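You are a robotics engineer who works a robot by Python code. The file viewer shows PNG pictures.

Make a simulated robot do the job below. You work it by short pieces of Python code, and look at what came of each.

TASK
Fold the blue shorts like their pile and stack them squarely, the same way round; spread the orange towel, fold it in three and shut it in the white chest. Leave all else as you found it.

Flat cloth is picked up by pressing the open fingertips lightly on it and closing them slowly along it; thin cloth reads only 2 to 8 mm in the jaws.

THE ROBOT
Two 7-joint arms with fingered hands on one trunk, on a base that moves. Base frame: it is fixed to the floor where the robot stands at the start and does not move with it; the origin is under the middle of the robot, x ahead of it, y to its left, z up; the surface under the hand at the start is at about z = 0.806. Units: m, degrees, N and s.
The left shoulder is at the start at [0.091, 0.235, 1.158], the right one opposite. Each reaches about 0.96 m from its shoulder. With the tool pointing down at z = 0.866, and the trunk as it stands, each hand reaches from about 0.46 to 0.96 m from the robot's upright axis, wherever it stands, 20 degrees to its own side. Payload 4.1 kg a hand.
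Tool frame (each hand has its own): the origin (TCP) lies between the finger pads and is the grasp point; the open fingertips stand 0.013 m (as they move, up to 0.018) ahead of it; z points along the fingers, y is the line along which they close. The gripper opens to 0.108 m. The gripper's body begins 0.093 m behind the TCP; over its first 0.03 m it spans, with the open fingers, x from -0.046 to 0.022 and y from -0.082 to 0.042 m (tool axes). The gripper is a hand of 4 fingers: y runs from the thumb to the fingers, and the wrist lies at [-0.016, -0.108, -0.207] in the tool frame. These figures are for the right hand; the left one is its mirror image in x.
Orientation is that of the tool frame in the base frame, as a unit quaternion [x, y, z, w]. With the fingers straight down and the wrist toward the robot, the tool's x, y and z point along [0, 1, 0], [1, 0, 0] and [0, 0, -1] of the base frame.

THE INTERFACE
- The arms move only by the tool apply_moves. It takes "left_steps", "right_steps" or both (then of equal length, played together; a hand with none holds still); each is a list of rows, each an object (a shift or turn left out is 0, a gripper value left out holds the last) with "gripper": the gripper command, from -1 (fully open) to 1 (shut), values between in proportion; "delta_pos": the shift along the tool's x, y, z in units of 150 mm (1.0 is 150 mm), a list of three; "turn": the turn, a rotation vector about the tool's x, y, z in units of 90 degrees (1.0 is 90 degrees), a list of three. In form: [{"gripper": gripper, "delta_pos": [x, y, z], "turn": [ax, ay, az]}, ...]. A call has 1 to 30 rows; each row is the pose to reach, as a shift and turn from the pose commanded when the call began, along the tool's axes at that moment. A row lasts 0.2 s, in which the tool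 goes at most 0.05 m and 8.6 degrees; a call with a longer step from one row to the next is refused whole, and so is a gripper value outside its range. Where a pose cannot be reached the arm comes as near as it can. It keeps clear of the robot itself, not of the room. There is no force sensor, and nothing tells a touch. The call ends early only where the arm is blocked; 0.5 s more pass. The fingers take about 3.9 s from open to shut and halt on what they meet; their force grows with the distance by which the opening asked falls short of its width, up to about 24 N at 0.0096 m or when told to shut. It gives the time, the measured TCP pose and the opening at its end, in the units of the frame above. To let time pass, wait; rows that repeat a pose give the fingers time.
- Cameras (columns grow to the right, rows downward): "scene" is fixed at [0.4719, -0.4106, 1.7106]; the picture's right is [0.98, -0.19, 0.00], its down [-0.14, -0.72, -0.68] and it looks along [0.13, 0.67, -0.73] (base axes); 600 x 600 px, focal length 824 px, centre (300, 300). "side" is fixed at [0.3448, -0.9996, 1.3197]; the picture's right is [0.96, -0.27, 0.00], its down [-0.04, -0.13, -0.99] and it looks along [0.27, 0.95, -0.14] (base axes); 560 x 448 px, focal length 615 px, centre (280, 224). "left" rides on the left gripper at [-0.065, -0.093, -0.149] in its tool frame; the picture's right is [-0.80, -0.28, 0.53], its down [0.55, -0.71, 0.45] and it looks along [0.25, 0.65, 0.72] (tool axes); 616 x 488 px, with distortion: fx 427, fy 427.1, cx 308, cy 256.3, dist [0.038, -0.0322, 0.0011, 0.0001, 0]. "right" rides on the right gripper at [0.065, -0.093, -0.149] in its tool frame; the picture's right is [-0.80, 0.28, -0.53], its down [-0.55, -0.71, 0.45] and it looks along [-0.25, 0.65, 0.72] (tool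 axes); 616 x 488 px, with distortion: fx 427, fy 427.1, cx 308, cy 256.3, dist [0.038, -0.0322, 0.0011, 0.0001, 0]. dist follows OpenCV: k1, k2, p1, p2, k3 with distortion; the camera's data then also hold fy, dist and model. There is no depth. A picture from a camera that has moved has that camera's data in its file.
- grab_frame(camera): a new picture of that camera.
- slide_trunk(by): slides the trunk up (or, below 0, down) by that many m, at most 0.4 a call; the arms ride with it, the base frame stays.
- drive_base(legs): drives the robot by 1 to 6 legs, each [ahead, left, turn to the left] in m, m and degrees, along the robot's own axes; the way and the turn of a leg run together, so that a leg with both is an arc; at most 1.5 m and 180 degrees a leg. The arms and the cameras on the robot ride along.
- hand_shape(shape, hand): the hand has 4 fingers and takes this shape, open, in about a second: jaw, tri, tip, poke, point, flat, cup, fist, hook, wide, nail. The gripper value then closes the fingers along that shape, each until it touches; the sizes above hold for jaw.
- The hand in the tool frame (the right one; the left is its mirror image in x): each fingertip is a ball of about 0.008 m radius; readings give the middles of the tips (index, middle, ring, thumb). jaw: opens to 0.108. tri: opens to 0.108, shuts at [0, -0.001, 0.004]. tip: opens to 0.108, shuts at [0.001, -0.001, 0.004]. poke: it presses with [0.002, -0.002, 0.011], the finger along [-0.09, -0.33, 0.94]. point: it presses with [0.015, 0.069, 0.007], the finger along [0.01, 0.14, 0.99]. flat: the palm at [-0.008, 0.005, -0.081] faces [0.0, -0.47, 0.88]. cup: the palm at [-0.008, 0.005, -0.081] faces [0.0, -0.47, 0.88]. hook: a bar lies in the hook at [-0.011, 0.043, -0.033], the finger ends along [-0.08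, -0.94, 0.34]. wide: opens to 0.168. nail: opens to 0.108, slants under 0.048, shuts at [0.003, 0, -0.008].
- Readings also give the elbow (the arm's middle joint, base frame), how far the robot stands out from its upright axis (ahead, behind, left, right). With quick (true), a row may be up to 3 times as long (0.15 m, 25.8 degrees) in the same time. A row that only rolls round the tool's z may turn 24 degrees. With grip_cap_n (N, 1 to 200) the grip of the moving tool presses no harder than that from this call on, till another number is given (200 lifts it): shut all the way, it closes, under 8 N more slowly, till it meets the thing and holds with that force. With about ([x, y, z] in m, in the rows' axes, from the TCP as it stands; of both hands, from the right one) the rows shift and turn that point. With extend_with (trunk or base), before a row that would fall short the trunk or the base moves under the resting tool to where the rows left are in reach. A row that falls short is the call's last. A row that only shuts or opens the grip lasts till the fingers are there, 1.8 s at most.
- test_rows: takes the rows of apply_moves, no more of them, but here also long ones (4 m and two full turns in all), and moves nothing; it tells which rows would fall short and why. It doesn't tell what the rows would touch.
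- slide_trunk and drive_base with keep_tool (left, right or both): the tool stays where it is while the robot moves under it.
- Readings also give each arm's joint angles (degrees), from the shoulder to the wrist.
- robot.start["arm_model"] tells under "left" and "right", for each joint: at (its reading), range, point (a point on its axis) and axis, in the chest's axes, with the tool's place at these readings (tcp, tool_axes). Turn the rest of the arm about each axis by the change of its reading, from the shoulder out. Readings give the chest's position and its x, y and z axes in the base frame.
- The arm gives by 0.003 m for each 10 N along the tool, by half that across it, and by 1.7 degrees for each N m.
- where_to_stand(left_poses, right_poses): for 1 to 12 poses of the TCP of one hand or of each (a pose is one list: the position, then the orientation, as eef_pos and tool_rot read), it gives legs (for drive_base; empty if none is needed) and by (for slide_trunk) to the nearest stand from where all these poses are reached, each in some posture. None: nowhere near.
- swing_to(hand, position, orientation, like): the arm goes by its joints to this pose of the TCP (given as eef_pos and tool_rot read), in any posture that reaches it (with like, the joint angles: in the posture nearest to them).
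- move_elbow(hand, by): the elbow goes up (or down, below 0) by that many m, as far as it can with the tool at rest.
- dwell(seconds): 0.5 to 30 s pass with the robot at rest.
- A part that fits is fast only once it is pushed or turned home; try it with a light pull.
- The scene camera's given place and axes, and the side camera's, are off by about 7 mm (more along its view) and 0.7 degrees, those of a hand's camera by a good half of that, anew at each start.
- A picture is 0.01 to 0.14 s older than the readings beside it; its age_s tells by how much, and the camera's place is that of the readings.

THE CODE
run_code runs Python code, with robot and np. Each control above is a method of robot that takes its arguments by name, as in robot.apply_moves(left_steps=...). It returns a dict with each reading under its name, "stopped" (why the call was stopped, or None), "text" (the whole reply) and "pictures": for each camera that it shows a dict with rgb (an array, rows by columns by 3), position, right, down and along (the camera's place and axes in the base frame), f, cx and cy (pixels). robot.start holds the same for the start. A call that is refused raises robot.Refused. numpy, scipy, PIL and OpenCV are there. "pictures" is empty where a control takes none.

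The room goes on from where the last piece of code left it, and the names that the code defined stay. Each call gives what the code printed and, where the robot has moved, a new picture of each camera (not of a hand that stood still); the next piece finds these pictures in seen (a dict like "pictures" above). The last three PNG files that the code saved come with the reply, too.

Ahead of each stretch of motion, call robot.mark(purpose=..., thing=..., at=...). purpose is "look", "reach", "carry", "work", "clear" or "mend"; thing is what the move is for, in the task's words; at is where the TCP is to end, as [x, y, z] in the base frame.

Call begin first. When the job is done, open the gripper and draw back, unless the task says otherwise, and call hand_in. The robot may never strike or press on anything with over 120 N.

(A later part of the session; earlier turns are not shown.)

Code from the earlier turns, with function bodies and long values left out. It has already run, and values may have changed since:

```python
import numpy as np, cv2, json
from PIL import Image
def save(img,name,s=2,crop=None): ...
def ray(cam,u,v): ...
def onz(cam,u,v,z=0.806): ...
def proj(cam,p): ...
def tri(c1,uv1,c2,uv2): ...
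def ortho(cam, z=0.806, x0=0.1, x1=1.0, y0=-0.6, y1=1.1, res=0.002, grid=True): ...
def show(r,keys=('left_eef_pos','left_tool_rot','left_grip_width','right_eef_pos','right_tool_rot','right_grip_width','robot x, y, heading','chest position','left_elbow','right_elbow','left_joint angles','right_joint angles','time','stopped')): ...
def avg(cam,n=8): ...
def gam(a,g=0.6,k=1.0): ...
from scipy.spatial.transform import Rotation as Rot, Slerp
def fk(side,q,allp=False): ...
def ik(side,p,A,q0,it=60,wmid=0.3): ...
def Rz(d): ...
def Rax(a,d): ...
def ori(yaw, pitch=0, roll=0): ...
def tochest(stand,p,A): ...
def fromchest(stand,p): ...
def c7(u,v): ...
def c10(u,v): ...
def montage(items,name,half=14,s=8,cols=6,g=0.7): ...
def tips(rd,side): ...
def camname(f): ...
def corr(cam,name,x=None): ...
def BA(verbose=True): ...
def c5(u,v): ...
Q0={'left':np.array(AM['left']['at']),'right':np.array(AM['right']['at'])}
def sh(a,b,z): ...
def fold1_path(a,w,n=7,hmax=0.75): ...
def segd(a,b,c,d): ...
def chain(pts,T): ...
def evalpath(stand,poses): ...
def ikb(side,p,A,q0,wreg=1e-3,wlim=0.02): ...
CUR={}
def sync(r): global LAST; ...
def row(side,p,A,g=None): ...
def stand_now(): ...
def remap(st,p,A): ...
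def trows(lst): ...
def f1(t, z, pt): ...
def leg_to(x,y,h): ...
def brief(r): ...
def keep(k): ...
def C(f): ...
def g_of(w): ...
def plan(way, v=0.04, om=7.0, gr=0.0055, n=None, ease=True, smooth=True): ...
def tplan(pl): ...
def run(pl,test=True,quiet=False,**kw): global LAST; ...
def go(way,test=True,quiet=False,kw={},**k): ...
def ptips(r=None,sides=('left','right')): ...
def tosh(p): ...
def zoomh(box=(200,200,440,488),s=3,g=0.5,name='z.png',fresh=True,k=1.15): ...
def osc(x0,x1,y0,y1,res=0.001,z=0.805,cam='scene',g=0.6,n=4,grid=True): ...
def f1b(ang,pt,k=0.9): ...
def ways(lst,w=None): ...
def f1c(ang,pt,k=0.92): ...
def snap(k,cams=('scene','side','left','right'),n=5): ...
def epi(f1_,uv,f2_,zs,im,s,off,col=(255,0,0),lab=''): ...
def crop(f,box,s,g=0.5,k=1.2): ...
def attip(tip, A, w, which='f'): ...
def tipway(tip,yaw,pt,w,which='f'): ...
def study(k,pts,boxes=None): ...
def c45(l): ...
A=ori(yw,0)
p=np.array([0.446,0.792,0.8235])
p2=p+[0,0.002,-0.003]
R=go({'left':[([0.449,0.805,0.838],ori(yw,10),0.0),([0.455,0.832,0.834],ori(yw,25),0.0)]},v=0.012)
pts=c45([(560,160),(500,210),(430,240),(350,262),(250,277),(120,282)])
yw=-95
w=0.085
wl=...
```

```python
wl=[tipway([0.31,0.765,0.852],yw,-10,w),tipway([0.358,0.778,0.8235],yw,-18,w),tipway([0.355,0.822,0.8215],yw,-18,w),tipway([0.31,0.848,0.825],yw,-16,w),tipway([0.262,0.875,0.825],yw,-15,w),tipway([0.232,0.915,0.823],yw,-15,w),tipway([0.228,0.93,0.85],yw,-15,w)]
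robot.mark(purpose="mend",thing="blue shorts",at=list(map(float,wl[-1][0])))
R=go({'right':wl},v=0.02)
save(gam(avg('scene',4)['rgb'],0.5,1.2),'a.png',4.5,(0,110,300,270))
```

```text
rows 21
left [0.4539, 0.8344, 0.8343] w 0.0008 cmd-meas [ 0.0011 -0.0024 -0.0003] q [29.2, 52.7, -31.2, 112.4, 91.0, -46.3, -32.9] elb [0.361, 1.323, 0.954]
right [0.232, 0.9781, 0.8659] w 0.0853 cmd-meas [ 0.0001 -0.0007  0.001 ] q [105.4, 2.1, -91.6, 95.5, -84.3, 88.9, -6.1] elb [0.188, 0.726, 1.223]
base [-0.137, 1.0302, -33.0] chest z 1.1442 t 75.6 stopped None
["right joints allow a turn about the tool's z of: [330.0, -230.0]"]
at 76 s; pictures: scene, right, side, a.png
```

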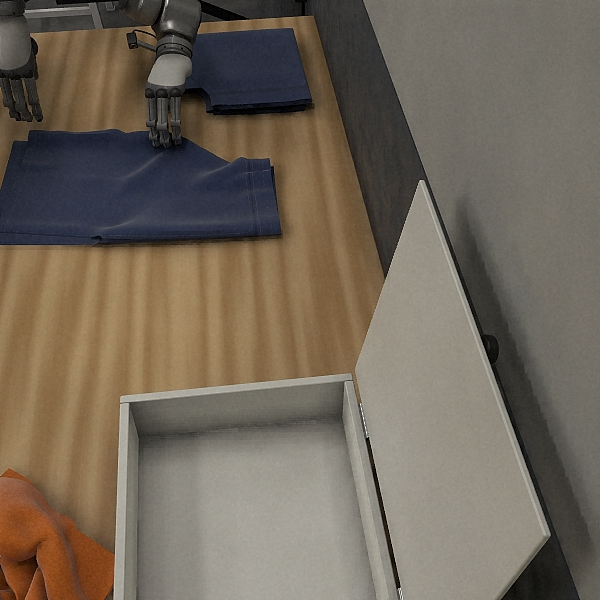

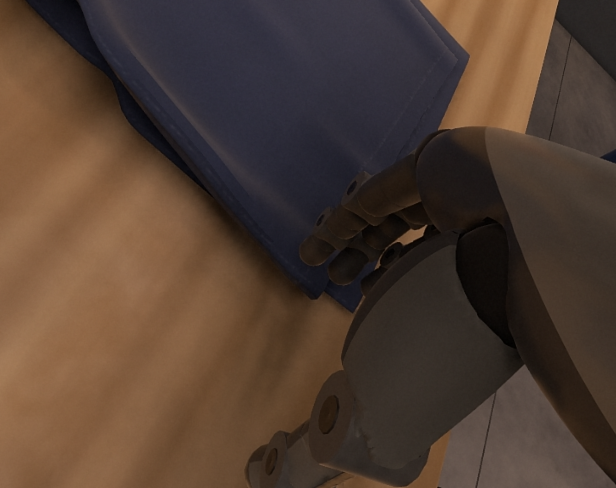

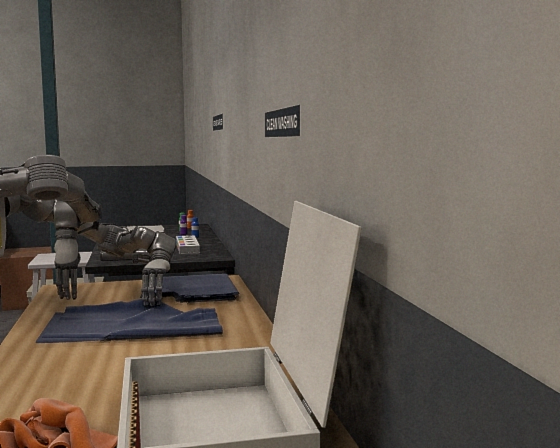

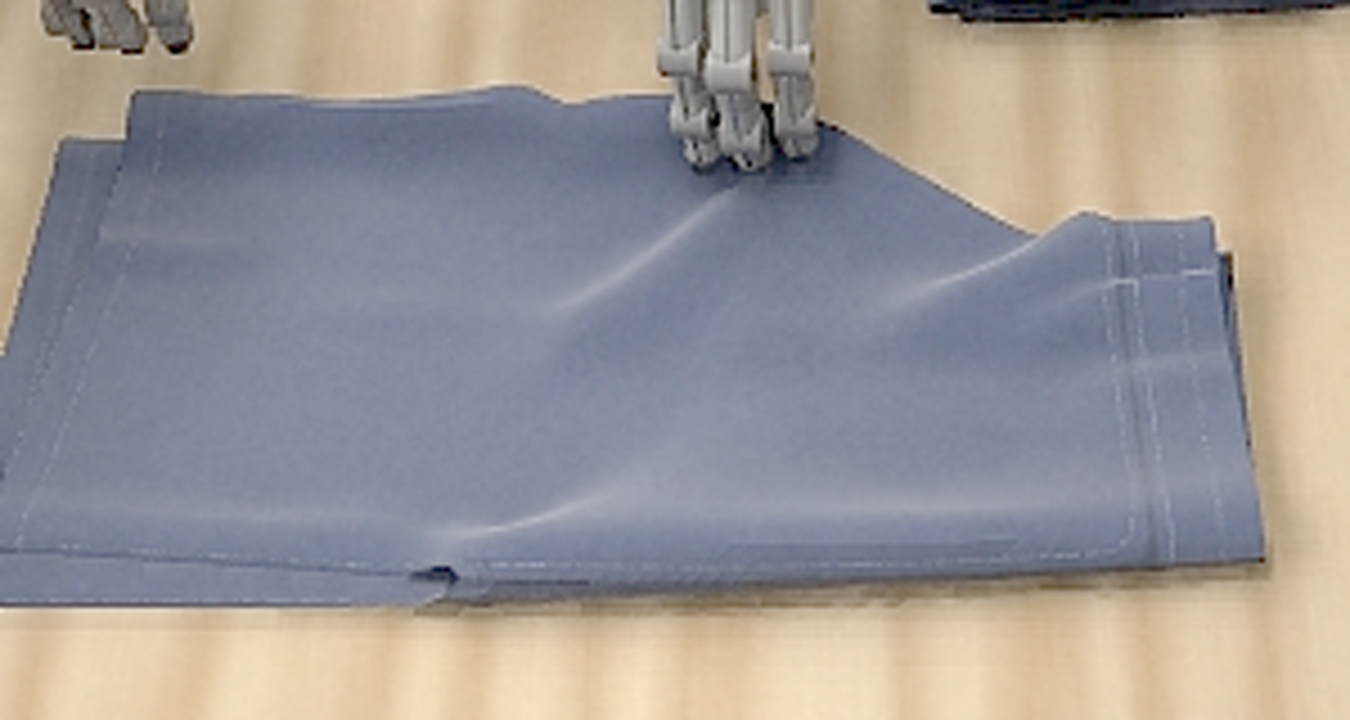

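```python
TOE={'left':-11,'right':11}; LEAN={'left':-8,'right':8}; BB={'left':0.160,'right':0.033}
def strip_pose(o,yaw,z,pt=0):
    # o: point of the centre fold level with the TCPs; yaw: heading of the waist end
    return {s:(np.array([o[0],o[1],z])+Rz(yaw)@[0,BB[s],0],Rz(yaw)@Rax([0,1,0],-pt)@ori(TOE[s],0,LEAN[s])) for s in ('left','right')}
def elb(st,d):
    o=[]
    for s in ('left','right'):
        q,e,m,pts=ikb(s,*tochest(st,*d[s]),LAST[s+'_joint angles'] if s=='left' else Q0[s]); o.append((s[0],round(float(e),3),int(m),q.round().astype(int).tolist(),fromchest(st,pts[3]).round(2).tolist()))
    return o
g0=strip_pose((0.575,0.582),-5,0.815); g1=strip_pose((0.53,0.586),-5,0.815); g2=strip_pose((0.47,0.59),-5,1.23,10)
for st in [(-0.14,0.72,-5,0),(-0.14,0.72,-5,0.08),(-0.14,0.6,10,0.08),(-0.1,0.55,20,0.08),(-0.1,0.55,20,0.0)]:
    print(st); [print('   ',elb(st,g)) for g in (g0,g2)]
h0=strip_pose((0.745,0.97),87,1.23,10);h1=strip_pose((0.757,1.21),87,1.03,10);h2=strip_pose((0.748,1.03),87,0.87,30)
for st in [(-0.05,0.65,48,0),(-0.05,0.65,48,0.08),(-0.05,0.75,40,0.08),(-0.1,0.75,40,0.08),(0.0,0.75,45,0.08)]:
    print(st); [print('   ',elb(st,g)) for g in (h0,h1,h2)]
```

```text
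(-0.14, 0.72, -5, 0)
    [('l', 0.0, 38, [43, 25, -38, 95, 30, -77, 43], [0.26, 1.03, 0.91]), ('r', 0.0, 37, [65, 37, -62, 78, -126, 57, -132], [0.26, 0.31, 1.05])]
    [('l', 0.0, 24, [90, 56, -47, 120, 71, -90, 72], [0.31, 1.12, 1.25]), ('r', 0.0, 28, [97, 52, -49, 96, -106, 87, -126], [0.24, 0.28, 1.28])]
(-0.14, 0.72, -5, 0.08)
    [('l', 0.0, 42, [37, 19, -36, 87, 23, -69, 38], [0.23, 1.01, 0.95]), ('r', 0.0, 34, [61, 34, -66, 71, -129, 49, -132], [0.26, 0.32, 1.1])]
    [('l', 0.0, 17, [78, 53, -45, 126, 61, -91, 73], [0.31, 1.13, 1.26]), ('r', 0.0, 30, [88, 52, -48, 103, -113, 84, -121], [0.25, 0.27, 1.31])]
(-0.14, 0.6, 10, 0.08)
    [('l', 0.0, 39, [46, 17, -43, 77, 35, -62, 27], [0.19, 0.95, 0.98]), ('r', 0.0, 25, [59, 41, -65, 82, -139, 57, -113], [0.34, 0.27, 1.1])]
    [('l', 0.0, 26, [76, 46, -41, 118, 63, -85, 56], [0.22, 1.08, 1.23]), ('r', 0.0, 24, [94, 57, -55, 108, -113, 91, -105], [0.34, 0.24, 1.35])]
(-0.1, 0.55, 20, 0.08)
    [('l', 0.0, 36, [48, 13, -47, 77, 39, -61, 22], [0.18, 0.93, 0.99]), ('r', 0.0, 19, [54, 49, -64, 96, -144, 65, -99], [0.41, 0.24, 1.1])]
    [('l', 0.0, 26, [78, 41, -41, 117, 66, -83, 51], [0.19, 1.06, 1.23]), ('r', 0.0, 20, [100, 64, -62, 117, -109, 95, -92], [0.41, 0.25, 1.39])]
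(-0.1, 0.55, 20, 0.0)
    [('l', 0.0, 42, [55, 19, -50, 85, 45, -66, 29], [0.2, 0.96, 0.95]), ('r', 0.0, 26, [58, 53, -59, 101, -138, 73, -102], [0.42, 0.23, 1.06])]
    [('l', 0.0, 32, [89, 44, -42, 111, 76, -83, 51], [0.19, 1.06, 1.22]), ('r', 0.0, 19, [110, 65, -63, 109, -102, 96, -99], [0.39, 0.25, 1.35])]
(-0.05, 0.65, 48, 0)
    [('l', 0.0, 18, [126, -4, -79, 43, 74, -97, 98], [0.19, 0.93, 1.32]), ('r', 0.159, 1, [76, 72, -38, 80, -90, 70, -171], [0.57, 0.54, 1.21])]
    [('l', 0.0, 22, [95, -1, -71, 33, 43, -78, 86], [0.19, 1.04, 1.16]), ('r', 0.159, 1, [90, 51, -88, 61, -90, 28, -171], [0.54, 0.7, 1.22])]
    [('l', 0.0, 8, [81, -14, -90, 47, 21, -94, 114], [0.2, 0.97, 1.05]), ('r', 0.0, 16, [86, 54, -121, 48, -148, -49, -105], [0.56, 0.67, 1.19])]
(-0.05, 0.65, 48, 0.08)
    [('l', 0.0, 18, [118, -2, -80, 57, 69, -97, 109], [0.19, 0.97, 1.37]), ('r', 0.153, 1, [75, 76, -51, 87, -90, 57, -171], [0.56, 0.51, 1.29])]
    [('l', 0.0, 20, [89, -3, -73, 33, 39, -74, 90], [0.19, 1.04, 1.2]), ('r', 0.154, 1, [87, 48, -95, 60, -90, 19, -171], [0.54, 0.71, 1.27])]
    [('l', 0.0, 1, [78, -22, -106, 33, 31, -83, 120], [0.2, 0.93, 1.1]), ('r', 0.0, 17, [77, 47, -118, 37, -146, -53, -108], [0.55, 0.69, 1.2])]
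(-0.05, 0.75, 40, 0.08)
    [('l', 0.0, 17, [126, 2, -89, 66, 84, -98, 122], [0.22, 1.03, 1.42]), ('r', 0.166, 1, [72, 74, -45, 91, -90, 61, -171], [0.54, 0.54, 1.28])]
    [('l', 0.0, 17, [77, 6, -60, 62, 22, -98, 98], [0.2, 1.17, 1.14]), ('r', 0.151, 1, [90, 48, -99, 68, -90, 18, -171], [0.54, 0.73, 1.29])]
    [('l', 0.0, 5, [74, -18, -96, 44, 23, -99, 123], [0.22, 1.01, 1.08]), ('r', 0.0, 16, [79, 47, -119, 43, -147, -55, -112], [0.55, 0.71, 1.21])]
(-0.1, 0.75, 40, 0.08)
    [('l', 0.0, 10, [122, -12, -85, 37, 75, -97, 106], [0.19, 0.96, 1.35]), ('r', 0.188, 1, [80, 77, -60, 88, -90, 51, -171], [0.49, 0.53, 1.31])]
    [('l', 0.0, 21, [87, -1, -70, 39, 34, -84, 97], [0.19, 1.11, 1.19]), ('r', 0.172, 1, [91, 47, -102, 63, -90, 14, -171], [0.49, 0.73, 1.29])]
    [('l', 0.021, 1, [83, -22, -113, 36, 45, -86, 127], [0.19, 0.98, 1.12]), ('r', 0.002, 1, [71, 35, -106, 9, -163, -71, -100], [0.47, 0.76, 1.14])]
(0.0, 0.75, 45, 0.08)
    [('l', 0.0, 18, [130, 4, -88, 77, 87, -97, 128], [0.23, 1.04, 1.44]), ('r', 0.14, 1, [58, 74, -22, 96, -90, 75, -171], [0.61, 0.56, 1.23])]
    [('l', 0.0, 13, [75, 6, -61, 72, 22, -102, 99], [0.21, 1.19, 1.13]), ('r', 0.124, 1, [88, 56, -95, 76, -90, 21, -171], [0.61, 0.73, 1.29])]
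    [('l', 0.0, 6, [67, -17, -90, 56, 10, -106, 120], [0.24, 1.04, 1.05]), ('r', 0.0, 17, [78, 61, -116, 65, -146, -43, -120], [0.62, 0.67, 1.24])]
at 76 s; pictures: none, as the robot has not moved
```

```python
QF=np.array([55,45,-55,100,50,-75,55.])
def elb(st,d,seed=None):
    o=[]
    for s in ('left','right'):
        if s not in d: continue
        q,e,m,pts=ikb(s,*tochest(st,*d[s]),(seed or {}).get(s,Q0['left'] if s=='left' else QF)); o.append((s[0],round(float(e),3),int(m),q.round().astype(int).tolist(),fromchest(st,pts[3]).round(2).tolist()))
    return o
for st in [(-0.14,0.72,-5,0),(-0.14,0.8,-5,0),(-0.14,0.72,-5,0.08)]:
    print(st); [print('   ',elb(st,g)) for g in (g0,g2)]
for st in [(-0.05,0.75,35,0.0),(-0.05,0.85,25,0.0),(-0.05,0.8,35,0.0),(-0.08,0.85,30,0.0),(-0.05,0.95,15,0.0),(0.0,0.8,35,0.0),(-0.05,0.8,35,0.08)]:
    print(st); [print('   ',elb(st,g)) for g in (h0,h1,h2)]
```

```text
(-0.14, 0.72, -5, 0)
    [('l', 0.0, 47, [52, 37, -56, 97, 38, -66, 58], [0.29, 1.08, 0.98]), ('r', 0.0, 47, [55, 32, -59, 94, 36, -67, 61], [0.24, 0.32, 0.98])]
    [('l', 0.0, 24, [91, 57, -48, 120, 72, -89, 72], [0.3, 1.12, 1.25]), ('r', 0.0, 25, [95, 53, -53, 118, 71, -89, 76], [0.24, 0.27, 1.27])]
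(-0.14, 0.8, -5, 0)
    [('l', 0.0, 47, [57, 28, -61, 90, 36, -67, 63], [0.31, 1.1, 0.98]), ('r', 0.0, 47, [52, 41, -56, 97, 41, -64, 55], [0.21, 0.35, 0.99])]
    [('l', 0.0, 25, [96, 47, -54, 114, 68, -90, 77], [0.33, 1.14, 1.27]), ('r', 0.0, 24, [88, 62, -47, 120, 74, -87, 68], [0.2, 0.3, 1.25])]
(-0.14, 0.72, -5, 0.08)
    [('l', 0.0, 54, [47, 33, -59, 89, 32, -59, 57], [0.27, 1.07, 1.02]), ('r', 0.0, 51, [49, 29, -61, 87, 30, -60, 60], [0.22, 0.33, 1.02])]
    [('l', 0.0, 17, [80, 55, -49, 126, 62, -88, 75], [0.31, 1.13, 1.27]), ('r', 0.0, 19, [85, 51, -54, 124, 61, -88, 79], [0.25, 0.26, 1.29])]
(-0.05, 0.75, 35, 0.0)
    [('l', 0.0, 14, [130, 8, -90, 64, 89, -101, 117], [0.22, 1.02, 1.38]), ('r', 0.0, 20, [88, 50, -31, 56, 104, -95, -28], [0.54, 0.66, 1.24])]
    [('l', 0.0, 18, [93, 23, -80, 75, 51, -97, 112], [0.21, 1.22, 1.19]), ('r', 0.034, 18, [90, 19, -34, 21, 91, -70, -47], [0.47, 0.85, 1.19])]
    [('l', 0.0, 10, [94, -4, -107, 70, 51, -104, 137], [0.27, 1.06, 1.13]), ('r', 0.0, 48, [48, 35, -16, 67, 97, -66, -55], [0.5, 0.63, 0.97])]
(-0.05, 0.85, 25, 0.0)
    [('l', 0.0, 12, [136, 9, -98, 67, 101, -103, 126], [0.24, 1.06, 1.41]), ('r', 0.0, 17, [91, 46, -33, 53, 108, -98, -34], [0.51, 0.68, 1.25])]
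    [('l', 0.0, 15, [101, 32, -92, 92, 65, -100, 131], [0.26, 1.3, 1.26]), ('r', 0.023, 18, [91, 14, -32, 21, 91, -76, -51], [0.46, 0.88, 1.19])]
    [('l', 0.0, 10, [102, -5, -114, 75, 70, -105, 150], [0.32, 1.08, 1.17]), ('r', 0.0, 40, [50, 30, -13, 65, 96, -75, -59], [0.47, 0.68, 0.96])]
(-0.05, 0.8, 35, 0.0)
    [('l', 0.0, 13, [134, 2, -90, 58, 92, -102, 117], [0.22, 1.03, 1.38]), ('r', 0.0, 19, [85, 57, -30, 62, 108, -95, -27], [0.54, 0.66, 1.23])]
    [('l', 0.0, 17, [97, 21, -84, 78, 56, -98, 118], [0.22, 1.25, 1.21]), ('r', 0.013, 18, [89, 22, -32, 21, 90, -76, -49], [0.48, 0.88, 1.19])]
    [('l', 0.0, 10, [96, -10, -107, 66, 56, -105, 139], [0.28, 1.07, 1.13]), ('r', 0.0, 48, [43, 42, -16, 73, 102, -66, -55], [0.5, 0.63, 0.97])]
(-0.08, 0.85, 30, 0.0)
    [('l', 0.0, 10, [133, -5, -92, 43, 92, -104, 113], [0.22, 1.02, 1.35]), ('r', 0.0, 15, [92, 51, -34, 46, 108, -100, -39], [0.49, 0.71, 1.26])]
    [('l', 0.0, 16, [99, 20, -87, 76, 60, -99, 122], [0.23, 1.26, 1.22]), ('r', 0.027, 18, [89, 21, -31, 21, 91, -77, -52], [0.45, 0.89, 1.19])]
    [('l', 0.0, 8, [94, -14, -107, 54, 56, -105, 135], [0.27, 1.06, 1.11]), ('r', 0.0, 38, [49, 35, -9, 60, 97, -77, -62], [0.46, 0.69, 0.97])]
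(-0.05, 0.95, 15, 0.0)
    [('l', 0.0, 10, [139, 6, -104, 63, 110, -105, 130], [0.26, 1.08, 1.41]), ('r', 0.0, 12, [97, 40, -36, 40, 111, -103, -45], [0.47, 0.74, 1.27])]
    [('l', 0.0, 14, [108, 36, -100, 101, 77, -101, 146], [0.31, 1.34, 1.3]), ('r', 0.019, 18, [93, 10, -29, 21, 90, -81, -55], [0.45, 0.92, 1.19])]
    [('l', 0.0, 9, [106, -7, -118, 73, 84, -105, 156], [0.35, 1.09, 1.19]), ('r', 0.0, 33, [55, 26, -15, 57, 99, -82, -66], [0.45, 0.73, 0.98])]
(0.0, 0.8, 35, 0.0)
    [('l', 0.0, 14, [137, 11, -91, 76, 98, -101, 127], [0.24, 1.06, 1.42]), ('r', 0.0, 22, [79, 60, -26, 78, 110, -93, -17], [0.59, 0.63, 1.21])]
    [('l', 0.0, 16, [100, 28, -88, 93, 61, -99, 126], [0.24, 1.28, 1.24]), ('r', 0.0, 37, [79, 27, -31, 50, 87, -77, -31], [0.56, 0.83, 1.13])]
    [('l', 0.0, 10, [103, -6, -112, 83, 66, -105, 151], [0.33, 1.08, 1.18]), ('r', 0.0, 55, [37, 45, -19, 87, 101, -59, -47], [0.54, 0.59, 0.95])]
(-0.05, 0.8, 35, 0.08)
    [('l', 0.0, 14, [127, 3, -91, 68, 88, -100, 127], [0.24, 1.05, 1.43]), ('r', 0.0, 24, [73, 57, -25, 72, 105, -91, -27], [0.55, 0.64, 1.24])]
    [('l', 0.0, 17, [88, 18, -83, 77, 47, -97, 119], [0.22, 1.25, 1.23]), ('r', 0.012, 18, [83, 20, -32, 21, 90, -72, -53], [0.48, 0.88, 1.23])]
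    [('l', 0.0, 7, [80, -16, -104, 51, 37, -104, 132], [0.26, 1.05, 1.11]), ('r', 0.0, 48, [41, 36, -14, 64, 100, -67, -65], [0.48, 0.66, 1.02])]
at 76 s; pictures: none, as the robot has not moved
```

```python
print(LAST['stands out'])
def strip_pose(o,yaw,z,pt=0,ln=0,sk=0):
    return {s:(np.array([o[0],o[1],z])+Rz(yaw)@[0,BB[s],0],Rz(yaw+sk)@Rax([1,0,0],ln)@Rax([0,1,0],-pt)@ori(TOE[s],0,LEAN[s])) for s in ('left','right')}
for ln,sk in ((-20,0),(-15,-12),(-25,-10)):
  h0=strip_pose((0.745,0.97),87,1.23,10,ln,sk);h1=strip_pose((0.757,1.21),87,1.03,5,ln,sk);h2=strip_pose((0.748,1.03),87,0.87,30,ln,sk)
  for st in [(-0.1,0.85,25,0.0),(-0.1,0.95,15,0.0),(-0.08,0.88,25,0.05),(-0.08,1.0,10,0.0)]:
    print(ln,sk,st); [print('   ',elb(st,g)) for g in (h0,h1,h2)]
```

```text
[0.65, 0.29, 0.6, 0.32]
-20 0 (-0.1, 0.85, 25, 0.0)
    [('l', 0.0, 14, [127, 11, -90, 74, 78, -101, 143], [0.22, 1.1, 1.37]), ('r', 0.0, 24, [90, 47, -33, 58, 96, -91, -45], [0.46, 0.68, 1.24])]
    [('l', 0.0, 15, [83, 31, -72, 91, 36, -100, 133], [0.2, 1.32, 1.14]), ('r', 0.021, 19, [94, 14, -49, 21, 90, -66, -56], [0.4, 0.89, 1.2])]
    [('l', 0.0, 3, [64, -12, -70, 53, -12, -111, 127], [0.22, 1.08, 0.96]), ('r', 0.0, 49, [52, 33, -19, 65, 93, -66, -73], [0.43, 0.67, 0.98])]
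-20 0 (-0.1, 0.95, 15, 0.0)
    [('l', 0.0, 13, [133, 10, -98, 71, 89, -102, 148], [0.24, 1.12, 1.39]), ('r', 0.0, 21, [94, 41, -33, 49, 99, -94, -54], [0.43, 0.73, 1.25])]
    [('l', 0.0, 10, [91, 38, -84, 103, 49, -105, 151], [0.27, 1.39, 1.2]), ('r', 0.015, 19, [95, 10, -45, 21, 90, -70, -62], [0.39, 0.93, 1.2])]
    [('l', 0.0, 1, [58, -18, -54, 46, -31, -114, 122], [0.23, 1.09, 0.94]), ('r', 0.0, 40, [56, 27, -17, 57, 94, -74, -82], [0.4, 0.73, 0.99])]
-20 0 (-0.08, 0.88, 25, 0.05)
    [('l', 0.0, 14, [127, 9, -92, 80, 80, -101, 152], [0.24, 1.12, 1.41]), ('r', 0.0, 27, [79, 53, -30, 75, 97, -88, -39], [0.49, 0.65, 1.24])]
    [('l', 0.0, 12, [79, 29, -75, 96, 33, -102, 138], [0.22, 1.35, 1.16]), ('r', 0.0, 35, [84, 18, -42, 38, 81, -69, -50], [0.45, 0.88, 1.19])]
    [('l', 0.0, 2, [62, -15, -80, 50, -5, -112, 135], [0.23, 1.09, 1.0]), ('r', 0.0, 54, [46, 37, -24, 70, 98, -61, -76], [0.43, 0.66, 1.01])]
-20 0 (-0.08, 1.0, 10, 0.0)
    [('l', 0.0, 13, [137, 9, -103, 73, 97, -102, 153], [0.25, 1.13, 1.41]), ('r', 0.0, 20, [93, 41, -33, 52, 101, -95, -55], [0.43, 0.74, 1.25])]
    [('l', 0.0, 8, [96, 41, -89, 111, 57, -107, 162], [0.31, 1.41, 1.24]), ('r', 0.001, 20, [96, 8, -41, 22, 89, -74, -63], [0.4, 0.95, 1.2])]
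    [('l', 0.006, 1, [51, -22, -43, 48, -49, -114, 118], [0.24, 1.09, 0.92]), ('r', 0.0, 38, [56, 26, -18, 60, 95, -77, -82], [0.4, 0.74, 0.98])]
-15 -12 (-0.1, 0.85, 25, 0.0)
    [('l', 0.0, 16, [122, 15, -83, 79, 72, -99, 131], [0.22, 1.14, 1.36]), ('r', 0.0, 27, [88, 48, -34, 63, 92, -88, -30], [0.46, 0.67, 1.23])]
    [('l', 0.0, 20, [80, 32, -66, 92, 36, -95, 117], [0.19, 1.34, 1.13]), ('r', 0.017, 19, [95, 14, -52, 21, 90, -63, -42], [0.4, 0.89, 1.2])]
    [('l', 0.0, 6, [64, -4, -75, 67, -7, -108, 120], [0.22, 1.13, 0.97]), ('r', 0.0, 60, [49, 37, -27, 74, 89, -53, -54], [0.42, 0.64, 0.97])]
-15 -12 (-0.1, 0.95, 15, 0.0)
    [('l', 0.0, 14, [128, 15, -91, 77, 82, -100, 139], [0.25, 1.16, 1.39]), ('r', 0.0, 24, [92, 42, -33, 55, 95, -90, -39], [0.43, 0.72, 1.24])]
    [('l', 0.0, 14, [86, 40, -77, 104, 46, -100, 136], [0.25, 1.41, 1.18]), ('r', 0.011, 19, [96, 10, -48, 21, 90, -67, -48], [0.39, 0.93, 1.2])]
    [('l', 0.0, 4, [54, -12, -58, 60, -29, -111, 111], [0.23, 1.13, 0.92]), ('r', 0.0, 55, [53, 33, -27, 68, 95, -59, -64], [0.39, 0.69, 0.98])]
-15 -12 (-0.08, 0.88, 25, 0.05)
    [('l', 0.0, 15, [122, 13, -85, 85, 72, -99, 140], [0.25, 1.16, 1.4]), ('r', 0.0, 30, [78, 54, -31, 78, 93, -85, -25], [0.48, 0.64, 1.23])]
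    [('l', 0.0, 18, [76, 30, -69, 97, 32, -97, 123], [0.21, 1.36, 1.15]), ('r', 0.0, 40, [83, 20, -44, 42, 78, -66, -33], [0.45, 0.87, 1.18])]
    [('l', 0.0, 5, [63, -7, -83, 65, -3, -109, 128], [0.24, 1.14, 1.0]), ('r', 0.0, 61, [42, 39, -27, 79, 90, -50, -57], [0.42, 0.64, 1.0])]
-15 -12 (-0.08, 1.0, 10, 0.0)
    [('l', 0.0, 14, [132, 15, -95, 80, 89, -101, 144], [0.27, 1.17, 1.41]), ('r', 0.0, 23, [91, 42, -33, 58, 98, -91, -40], [0.43, 0.72, 1.24])]
    [('l', 0.0, 12, [92, 44, -84, 113, 52, -103, 147], [0.3, 1.44, 1.22]), ('r', 0.0, 31, [91, 10, -41, 33, 82, -72, -44], [0.41, 0.93, 1.18])]
    [('l', 0.0, 2, [49, -15, -51, 61, -41, -113, 108], [0.24, 1.13, 0.9]), ('r', 0.0, 53, [53, 32, -28, 70, 97, -61, -65], [0.39, 0.7, 0.98])]
-25 -10 (-0.1, 0.85, 25, 0.0)
    [('l', 0.0, 14, [119, 17, -82, 86, 63, -100, 142], [0.22, 1.16, 1.35]), ('r', 0.0, 30, [86, 50, -35, 72, 88, -84, -31], [0.46, 0.65, 1.22])]
    [('l', 0.0, 20, [72, 31, -60, 96, 23, -94, 121], [0.18, 1.34, 1.08]), ('r', 0.001, 19, [95, 13, -57, 22, 88, -60, -45], [0.4, 0.9, 1.2])]
    [('l', 0.0, 9, [58, -6, -70, 65, -21, -106, 125], [0.2, 1.12, 0.93]), ('r', 0.0, 63, [49, 41, -33, 80, 87, -46, -57], [0.43, 0.62, 0.98])]
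-25 -10 (-0.1, 0.95, 15, 0.0)
    [('l', 0.0, 13, [126, 17, -90, 85, 74, -101, 151], [0.25, 1.18, 1.38]), ('r', 0.0, 28, [89, 45, -34, 67, 91, -86, -40], [0.43, 0.69, 1.23])]
    [('l', 0.0, 12, [78, 39, -72, 108, 32, -103, 140], [0.25, 1.42, 1.13]), ('r', 0.0, 36, [90, 13, -47, 38, 78, -66, -42], [0.41, 0.9, 1.17])]
    [('l', 0.0, 5, [52, -12, -59, 61, -35, -110, 121], [0.22, 1.13, 0.91]), ('r', 0.0, 57, [51, 34, -28, 74, 90, -56, -68], [0.38, 0.67, 0.97])]
-25 -10 (-0.08, 0.88, 25, 0.05)
    [('l', 0.0, 13, [118, 15, -84, 92, 63, -102, 151], [0.25, 1.18, 1.38]), ('r', 0.0, 33, [76, 56, -33, 86, 88, -81, -27], [0.48, 0.63, 1.23])]
    [('l', 0.0, 18, [67, 28, -62, 100, 17, -97, 124], [0.19, 1.36, 1.09]), ('r', 0.0, 46, [80, 24, -52, 56, 72, -62, -27], [0.47, 0.84, 1.17])]
    [('l', 0.0, 9, [54, -9, -76, 61, -21, -106, 131], [0.21, 1.13, 0.97]), ('r', 0.0, 60, [43, 44, -36, 84, 89, -41, -60], [0.43, 0.61, 1.01])]
-25 -10 (-0.08, 1.0, 10, 0.0)
    [('l', 0.0, 13, [131, 17, -94, 87, 82, -101, 157], [0.27, 1.19, 1.4]), ('r', 0.0, 27, [88, 45, -33, 69, 94, -87, -41], [0.42, 0.7, 1.22])]
    [('l', 0.0, 8, [85, 44, -80, 116, 40, -107, 153], [0.3, 1.45, 1.18]), ('r', 0.0, 39, [86, 16, -47, 52, 77, -68, -37], [0.43, 0.88, 1.15])]
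    [('l', 0.0, 3, [47, -15, -53, 61, -45, -112, 117], [0.23, 1.14, 0.89]), ('r', 0.0, 58, [52, 36, -33, 77, 96, -55, -70], [0.38, 0.68, 0.98])]
at 76 s; pictures: none, as the robot has not moved
```

```python
robot.mark(purpose="clear",thing="blue shorts",at=[0.47,0.90,0.95])
pr,Ar=CUR['right']
R=go({'left':[([0.447,0.836,0.828],ori(yw-8,22),0.012),([0.450,0.850,0.832],ori(yw-8,12),0.05),([0.455,0.875,0.86],ori(-95,5),0.065),([0.47,0.90,0.95],ori(-75,5),0.08)],
      'right':[(pr+[0,-0.01,0.03],Ar,None),(pr+[0.005,-0.09,0.11],ori(-85,-5),None),(pr+[0.01,-0.13,0.14],ori(-78,0),None),(pr+[0.015,-0.18,0.17],ori(-68,0),0.08)]},v=0.035)
save(gam(avg('scene',4)['rgb'],0.5,1.2),'a.png',4.5,(0,110,300,270))
```

```text
rows 16
left [0.4688, 0.9028, 0.9505] w 0.0808 cmd-meas [ 0.0012 -0.0028 -0.0005] q [38.3, 65.5, -30.4, 130.6, 66.7, -66.9, 22.6] elb [0.391, 1.352, 1.045]
right [0.2473, 0.7977, 1.0369] w 0.0803 cmd-meas [-0.0002 -0.0003 -0.    ] q [120.8, 31.8, -90.3, 112.3, -88.6, 95.0, -43.6] elb [0.081, 0.608, 1.379]
base [-0.137, 1.0302, -33.0] chest z 1.1426 t 79.5 stopped None
["left joints allow a turn about the tool's z of: [210.0, -130.0]", "right joints allow a turn about the tool's z of: [320.0, -110.0]"]
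at 80 s; pictures: scene, right, left, side, a.png
```

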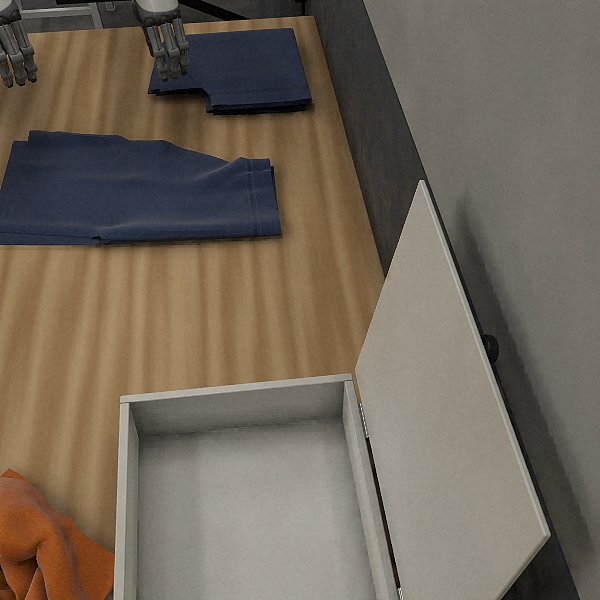

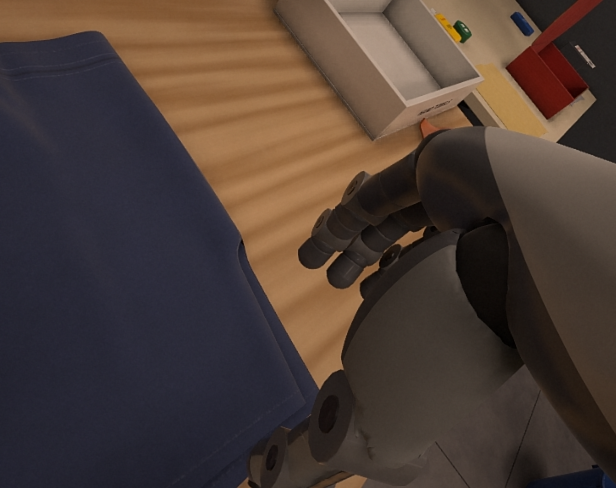

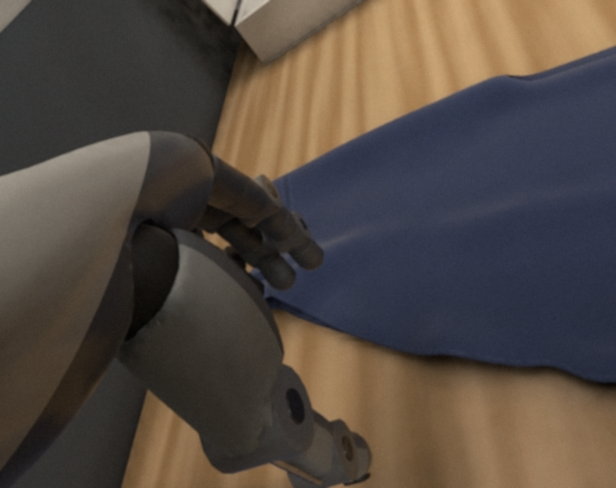

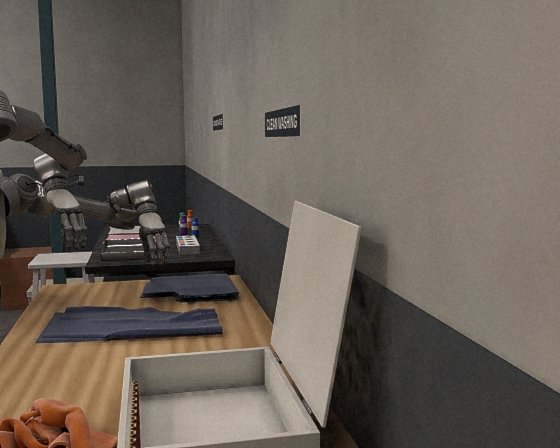

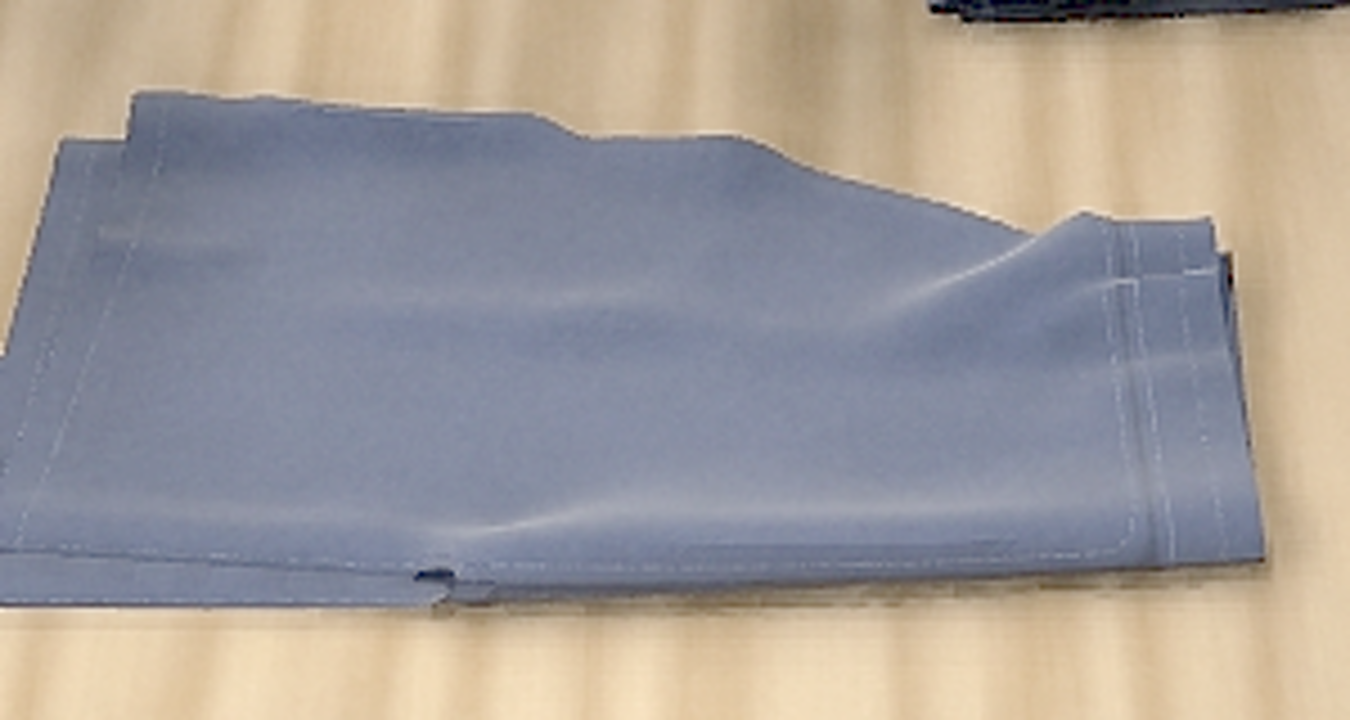

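```python
snap(11)
robot.mark(purpose="reach",thing="blue shorts",at=[0.45,0.97,0.95])
R=robot.drive_base(legs=[leg_to(-0.13,0.75,0)]); sync(R); brief(R)
```

```text
left [0.4477, 0.9644, 0.9502] w 0.0811 cmd-meas [0. 0. 0.] q [38.3, 65.4, -30.4, 130.6, 66.7, -66.9, 22.6] elb [0.146, 1.306, 1.045]
right [0.3144, 0.759, 1.0364] w 0.0804 cmd-meas [0. 0. 0.] q [120.7, 31.7, -90.3, 112.3, -88.6, 95.0, -43.5] elb [0.273, 0.511, 1.378]
base [-0.1383, 0.7543, -1.2] chest z 1.1426 t 81.9 stopped None
at 82 s; pictures: scene, right, left, side
```

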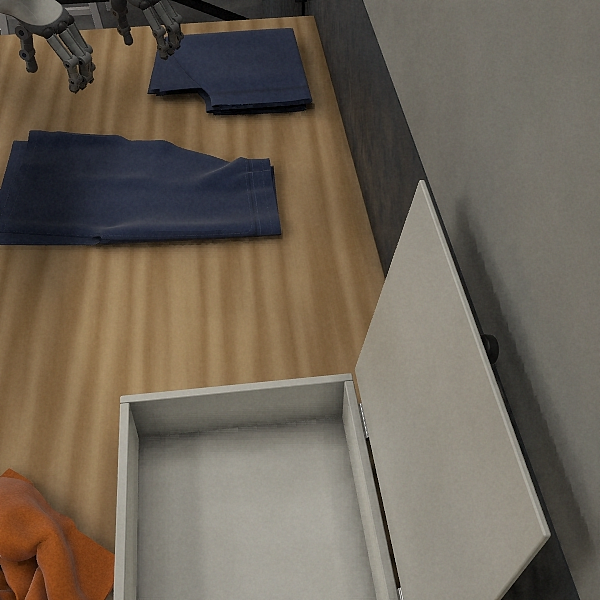

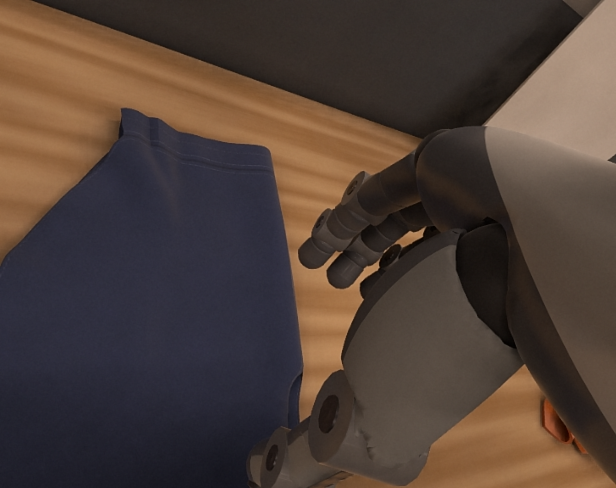

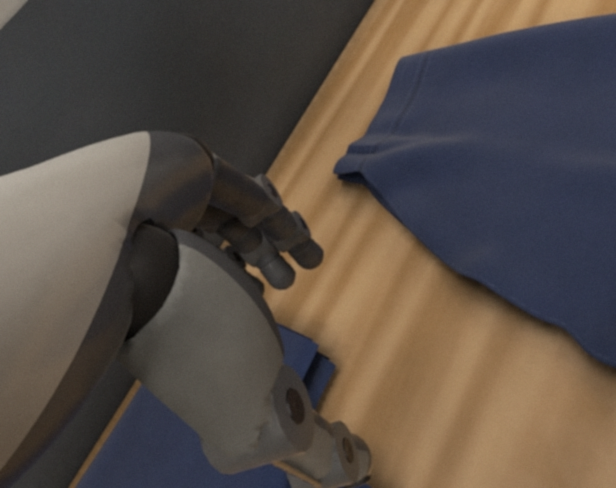

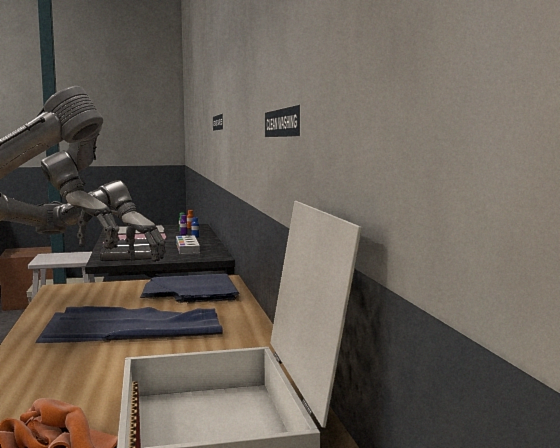

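```python
snap(12)
st=stand_now()
Image.fromarray(np.hstack([gam(ortho(C('r12'),0.815,0.4,0.68,0.54,0.88,0.0005),0.45,1.3),gam(ortho(C('l12'),0.815,0.4,0.68,0.54,0.88,0.0005),0.45,1.3)])).save('b.png')
qr=np.array(LAST['right_joint angles'])
for pt in ([0.48,0.60,1.0],[0.45,0.58,1.03]):
    A=ori(6,0,8); q,e,m,_=ikb('right',*tochest(st,pt,A),[70,45,-60,110,50,-80,60]); print(q.round(),e,m)
    for t in np.linspace(0,1,7):
        T,B,pts,_=fk('right',qr+(q-qr)*t,True); print('  ',fromchest(st,T).round(2),'wrist',fromchest(st,pts[5]).round(2),'elbow',fromchest(st,pts[3]).round(2))
```

```text
[ 65.  60. -54. 127.  57. -80.  75.] 6.5046085843558125e-06 16.73376049812815
   [0.31 0.76 1.04] wrist [0.21 0.81 1.24] elbow [0.27 0.51 1.38]
   [0.2  0.86 1.05] wrist [0.22 0.78 1.26] elbow [0.3  0.46 1.33]
   [0.19 0.94 1.16] wrist [0.25 0.75 1.28] elbow [0.3  0.42 1.28]
   [0.3  0.93 1.26] wrist [0.29 0.7  1.29] elbow [0.3  0.37 1.24]
   [0.44 0.86 1.25] wrist [0.33 0.65 1.28] elbow [0.28 0.33 1.19]
   [0.52 0.73 1.14] wrist [0.36 0.6  1.25] elbow [0.26 0.29 1.15]
   [0.48 0.6  1.  ] wrist [0.38 0.54 1.2 ] elbow [0.22 0.25 1.12]
[ 65.  65. -50. 133.  62. -81.  76.] 1.4488611365221124e-05 11.22938235198626
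   [0.31 0.76 1.04] wrist [0.21 0.81 1.24] elbow [0.27 0.51 1.38]
   [0.2  0.86 1.05] wrist [0.22 0.78 1.27] elbow [0.29 0.46 1.33]
   [0.18 0.93 1.18] wrist [0.25 0.74 1.29] elbow [0.3  0.41 1.29]
   [0.29 0.92 1.28] wrist [0.28 0.69 1.3 ] elbow [0.29 0.36 1.24]
   [0.43 0.84 1.27] wrist [0.31 0.63 1.29] elbow [0.27 0.31 1.2 ]
   [0.5  0.71 1.16] wrist [0.34 0.58 1.27] elbow [0.24 0.26 1.17]
   [0.45 0.58 1.03] wrist [0.35 0.52 1.23] elbow [0.2  0.23 1.14]
at 82 s; pictures: b.png
```

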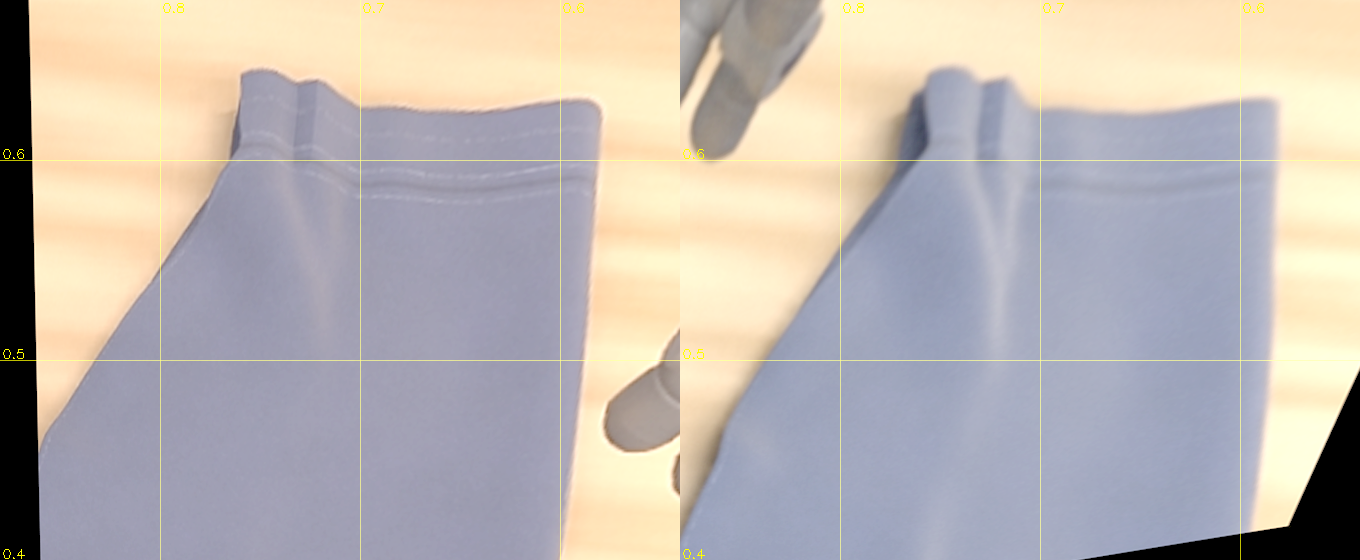

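```python
pt=[0.52,0.60,0.99]; A=ori(6,0,8); q,e,m,_=ikb('right',*tochest(st,pt,A),[70,45,-60,110,50,-80,60]); print(q.round())
robot.mark(purpose="reach",thing="blue shorts",at=pt)
try:
    R=robot.swing_to(hand='right',position=pt,orientation=list(map(float,Rot.from_matrix(A).as_quat())),like=list(map(float,q)))
    sync(R); brief(R)
except robot.Refused as e: print('refused',e)
```

```text
[ 65.  57. -55. 119.  56. -77.  70.]
left [0.4474, 0.9646, 0.9501] w 0.0811 cmd-meas [0. 0. 0.] q [38.1, 65.5, -30.3, 130.6, 66.7, -66.7, 22.5] elb [0.145, 1.307, 1.045]
right [0.5206, 0.5994, 0.9896] w 0.0803 cmd-meas [0. 0. 0.] q [64.7, 56.8, -54.2, 119.6, 55.4, -77.5, 70.1] elb [0.233, 0.263, 1.111]
base [-0.1383, 0.7544, -1.2] chest z 1.1434 t 85.8 stopped None
at 86 s; pictures: scene, right, side
```

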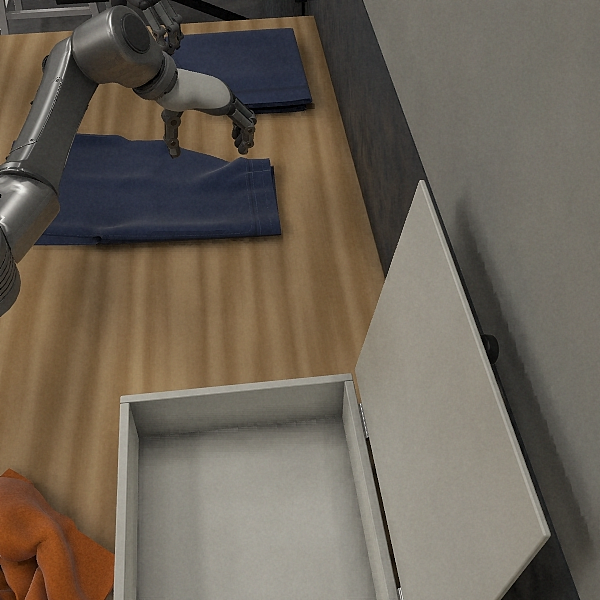

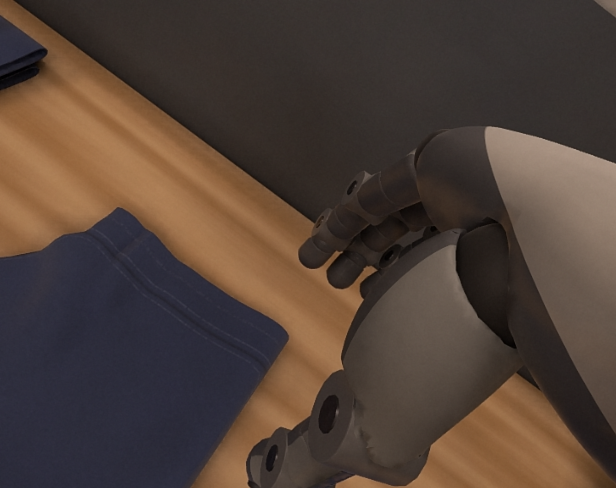

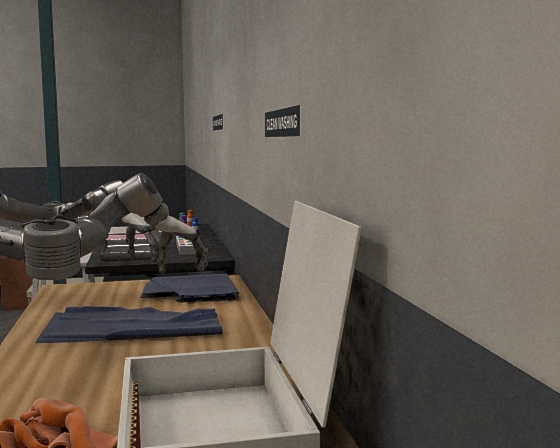

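```python
snap(13,cams=('right','scene','side'))
print(tri(C('r13'),(288,337),C('r12'),(270,152)),tri(C('r13'),(120,207),C('r12'),(122,108)))
TH=-5.3; E=Rz(TH); O=np.array([0.626,0.578,0])
TOE={'left':-16,'right':6}; LEAN={'left':-8,'right':8}; FB={'left':0.150,'right':0.040}
W0=0.08
GA={s:ori(TH+TOE[s],0,LEAN[s]) for s in TOE}
dirv={s:Rz(TH+TOE[s])@[1,0,0] for s in TOE}
G0={s:sh(-0.011,FB[s],0.8140)-dirv[s]*0.0478 for s in TOE}
G1={s:G0[s]-dirv[s]*0.036+[0,0,0.001] for s in TOE}
print({s:(G0[s],G1[s],tosh(G1[s])) for s in TOE})
BB={s:tosh(G1[s])[1] for s in TOE}
st=stand_now(); sb=(-0.09,0.85,27,0.03)
h0=strip_pose((0.745,0.97),87,1.23,10,-18,-10);h1=strip_pose((0.757,1.21),87,1.03,5,-18,-10);h2=strip_pose((0.748,1.03),87,0.87,20,-18,-10)
gg0={s:(G0[s],GA[s]) for s in TOE};gg1={s:(G1[s],GA[s]) for s in TOE};g2=strip_pose((0.50,0.59),TH,1.23,10)
print(trows([(st,gg0),(st,gg1),(st,g2),(sb,h0),(sb,h1),(sb,h2)]))
```

```text
(array([0.6254, 0.5763, 0.8116]), np.float64(0.0007467558806380271)) (array([0.637 , 0.7601, 0.8213]), np.float64(0.0003642472352228087))
{'left': (array([0.5844, 0.7457, 0.814 ]), array([0.5508, 0.7588, 0.815 ]), array([-0.0916,  0.1731,  0.815 ])), 'right': (array([0.5709, 0.6183, 0.814 ]), array([0.5349, 0.6178, 0.815 ]), array([-0.0943,  0.0312,  0.815 ]))}
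every row is in reach
at 86 s; pictures: scene, side
```

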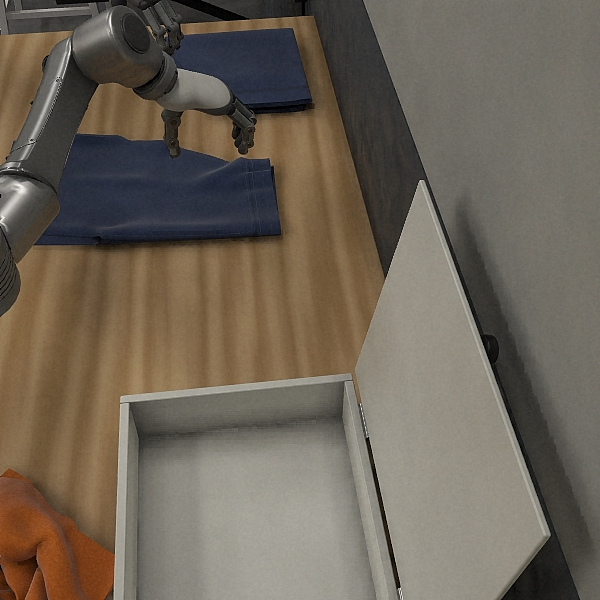

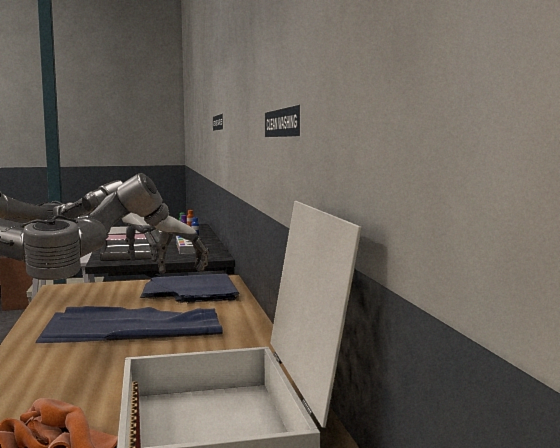

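```python
CAMP={'left':np.array([-0.065,-0.093,-0.149]),'right':np.array([0.065,-0.093,-0.149])}
print('camera gap',np.linalg.norm(G0['left']+GA['left']@CAMP['left']-G0['right']-GA['right']@CAMP['right']))
robot.mark(purpose="reach",thing="blue shorts",at=list(map(float,G0['right'])))
R=go({'left':[(G0['left']+[-0.015,0.04,0.075],GA['left'],W0),(G0['left']+[0,0,0.022],GA['left'],W0)],'right':[(G0['right']+[-0.01,-0.005,0.075],GA['right'],W0),(G0['right']+[0,0,0.022],GA['right'],W0)]},v=0.03,quiet=True)
R=go({s:[(G0[s],GA[s],W0)] for s in TOE},v=0.008)
ptips()
```

```text
camera gap 0.07824476480886709
rows 4
left [0.5845, 0.7458, 0.8173] w 0.0811 cmd-meas [-0.0001 -0.0001 -0.0033] q [52.6, 25.9, -51.7, 91.4, 37.0, -68.3, 47.0] elb [0.274, 1.079, 0.954]
right [0.5706, 0.6185, 0.8168] w 0.0803 cmd-meas [ 0.0003 -0.0002 -0.0028] q [54.3, 44.0, -63.5, 102.7, 34.8, -66.9, 73.7] elb [0.239, 0.312, 1.008]
base [-0.1383, 0.7544, -1.2] chest z 1.1427 t 90.4 stopped None
["left joints allow a turn about the tool's z of: [90.0, -40.0]", "right joints allow a turn about the tool's z of: [50.0, -140.0]"]
left tool [[-0.0091, 0.0471, 0.0042], [0.0102, 0.0466, 0.0039], [0.0267, 0.0483, 0.001], [0.0048, -0.0479, 0.0031]] z [0.8148 0.8124 0.813  0.8132]
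right tool [[0.0091, 0.0485, 0.0041], [-0.009, 0.0483, 0.0045], [-0.0282, 0.0481, 0.0001], [-0.0053, -0.0472, 0.0033]] z [0.8144 0.8115 0.8132 0.8124]
at 90 s; pictures: scene, right, left, side
```

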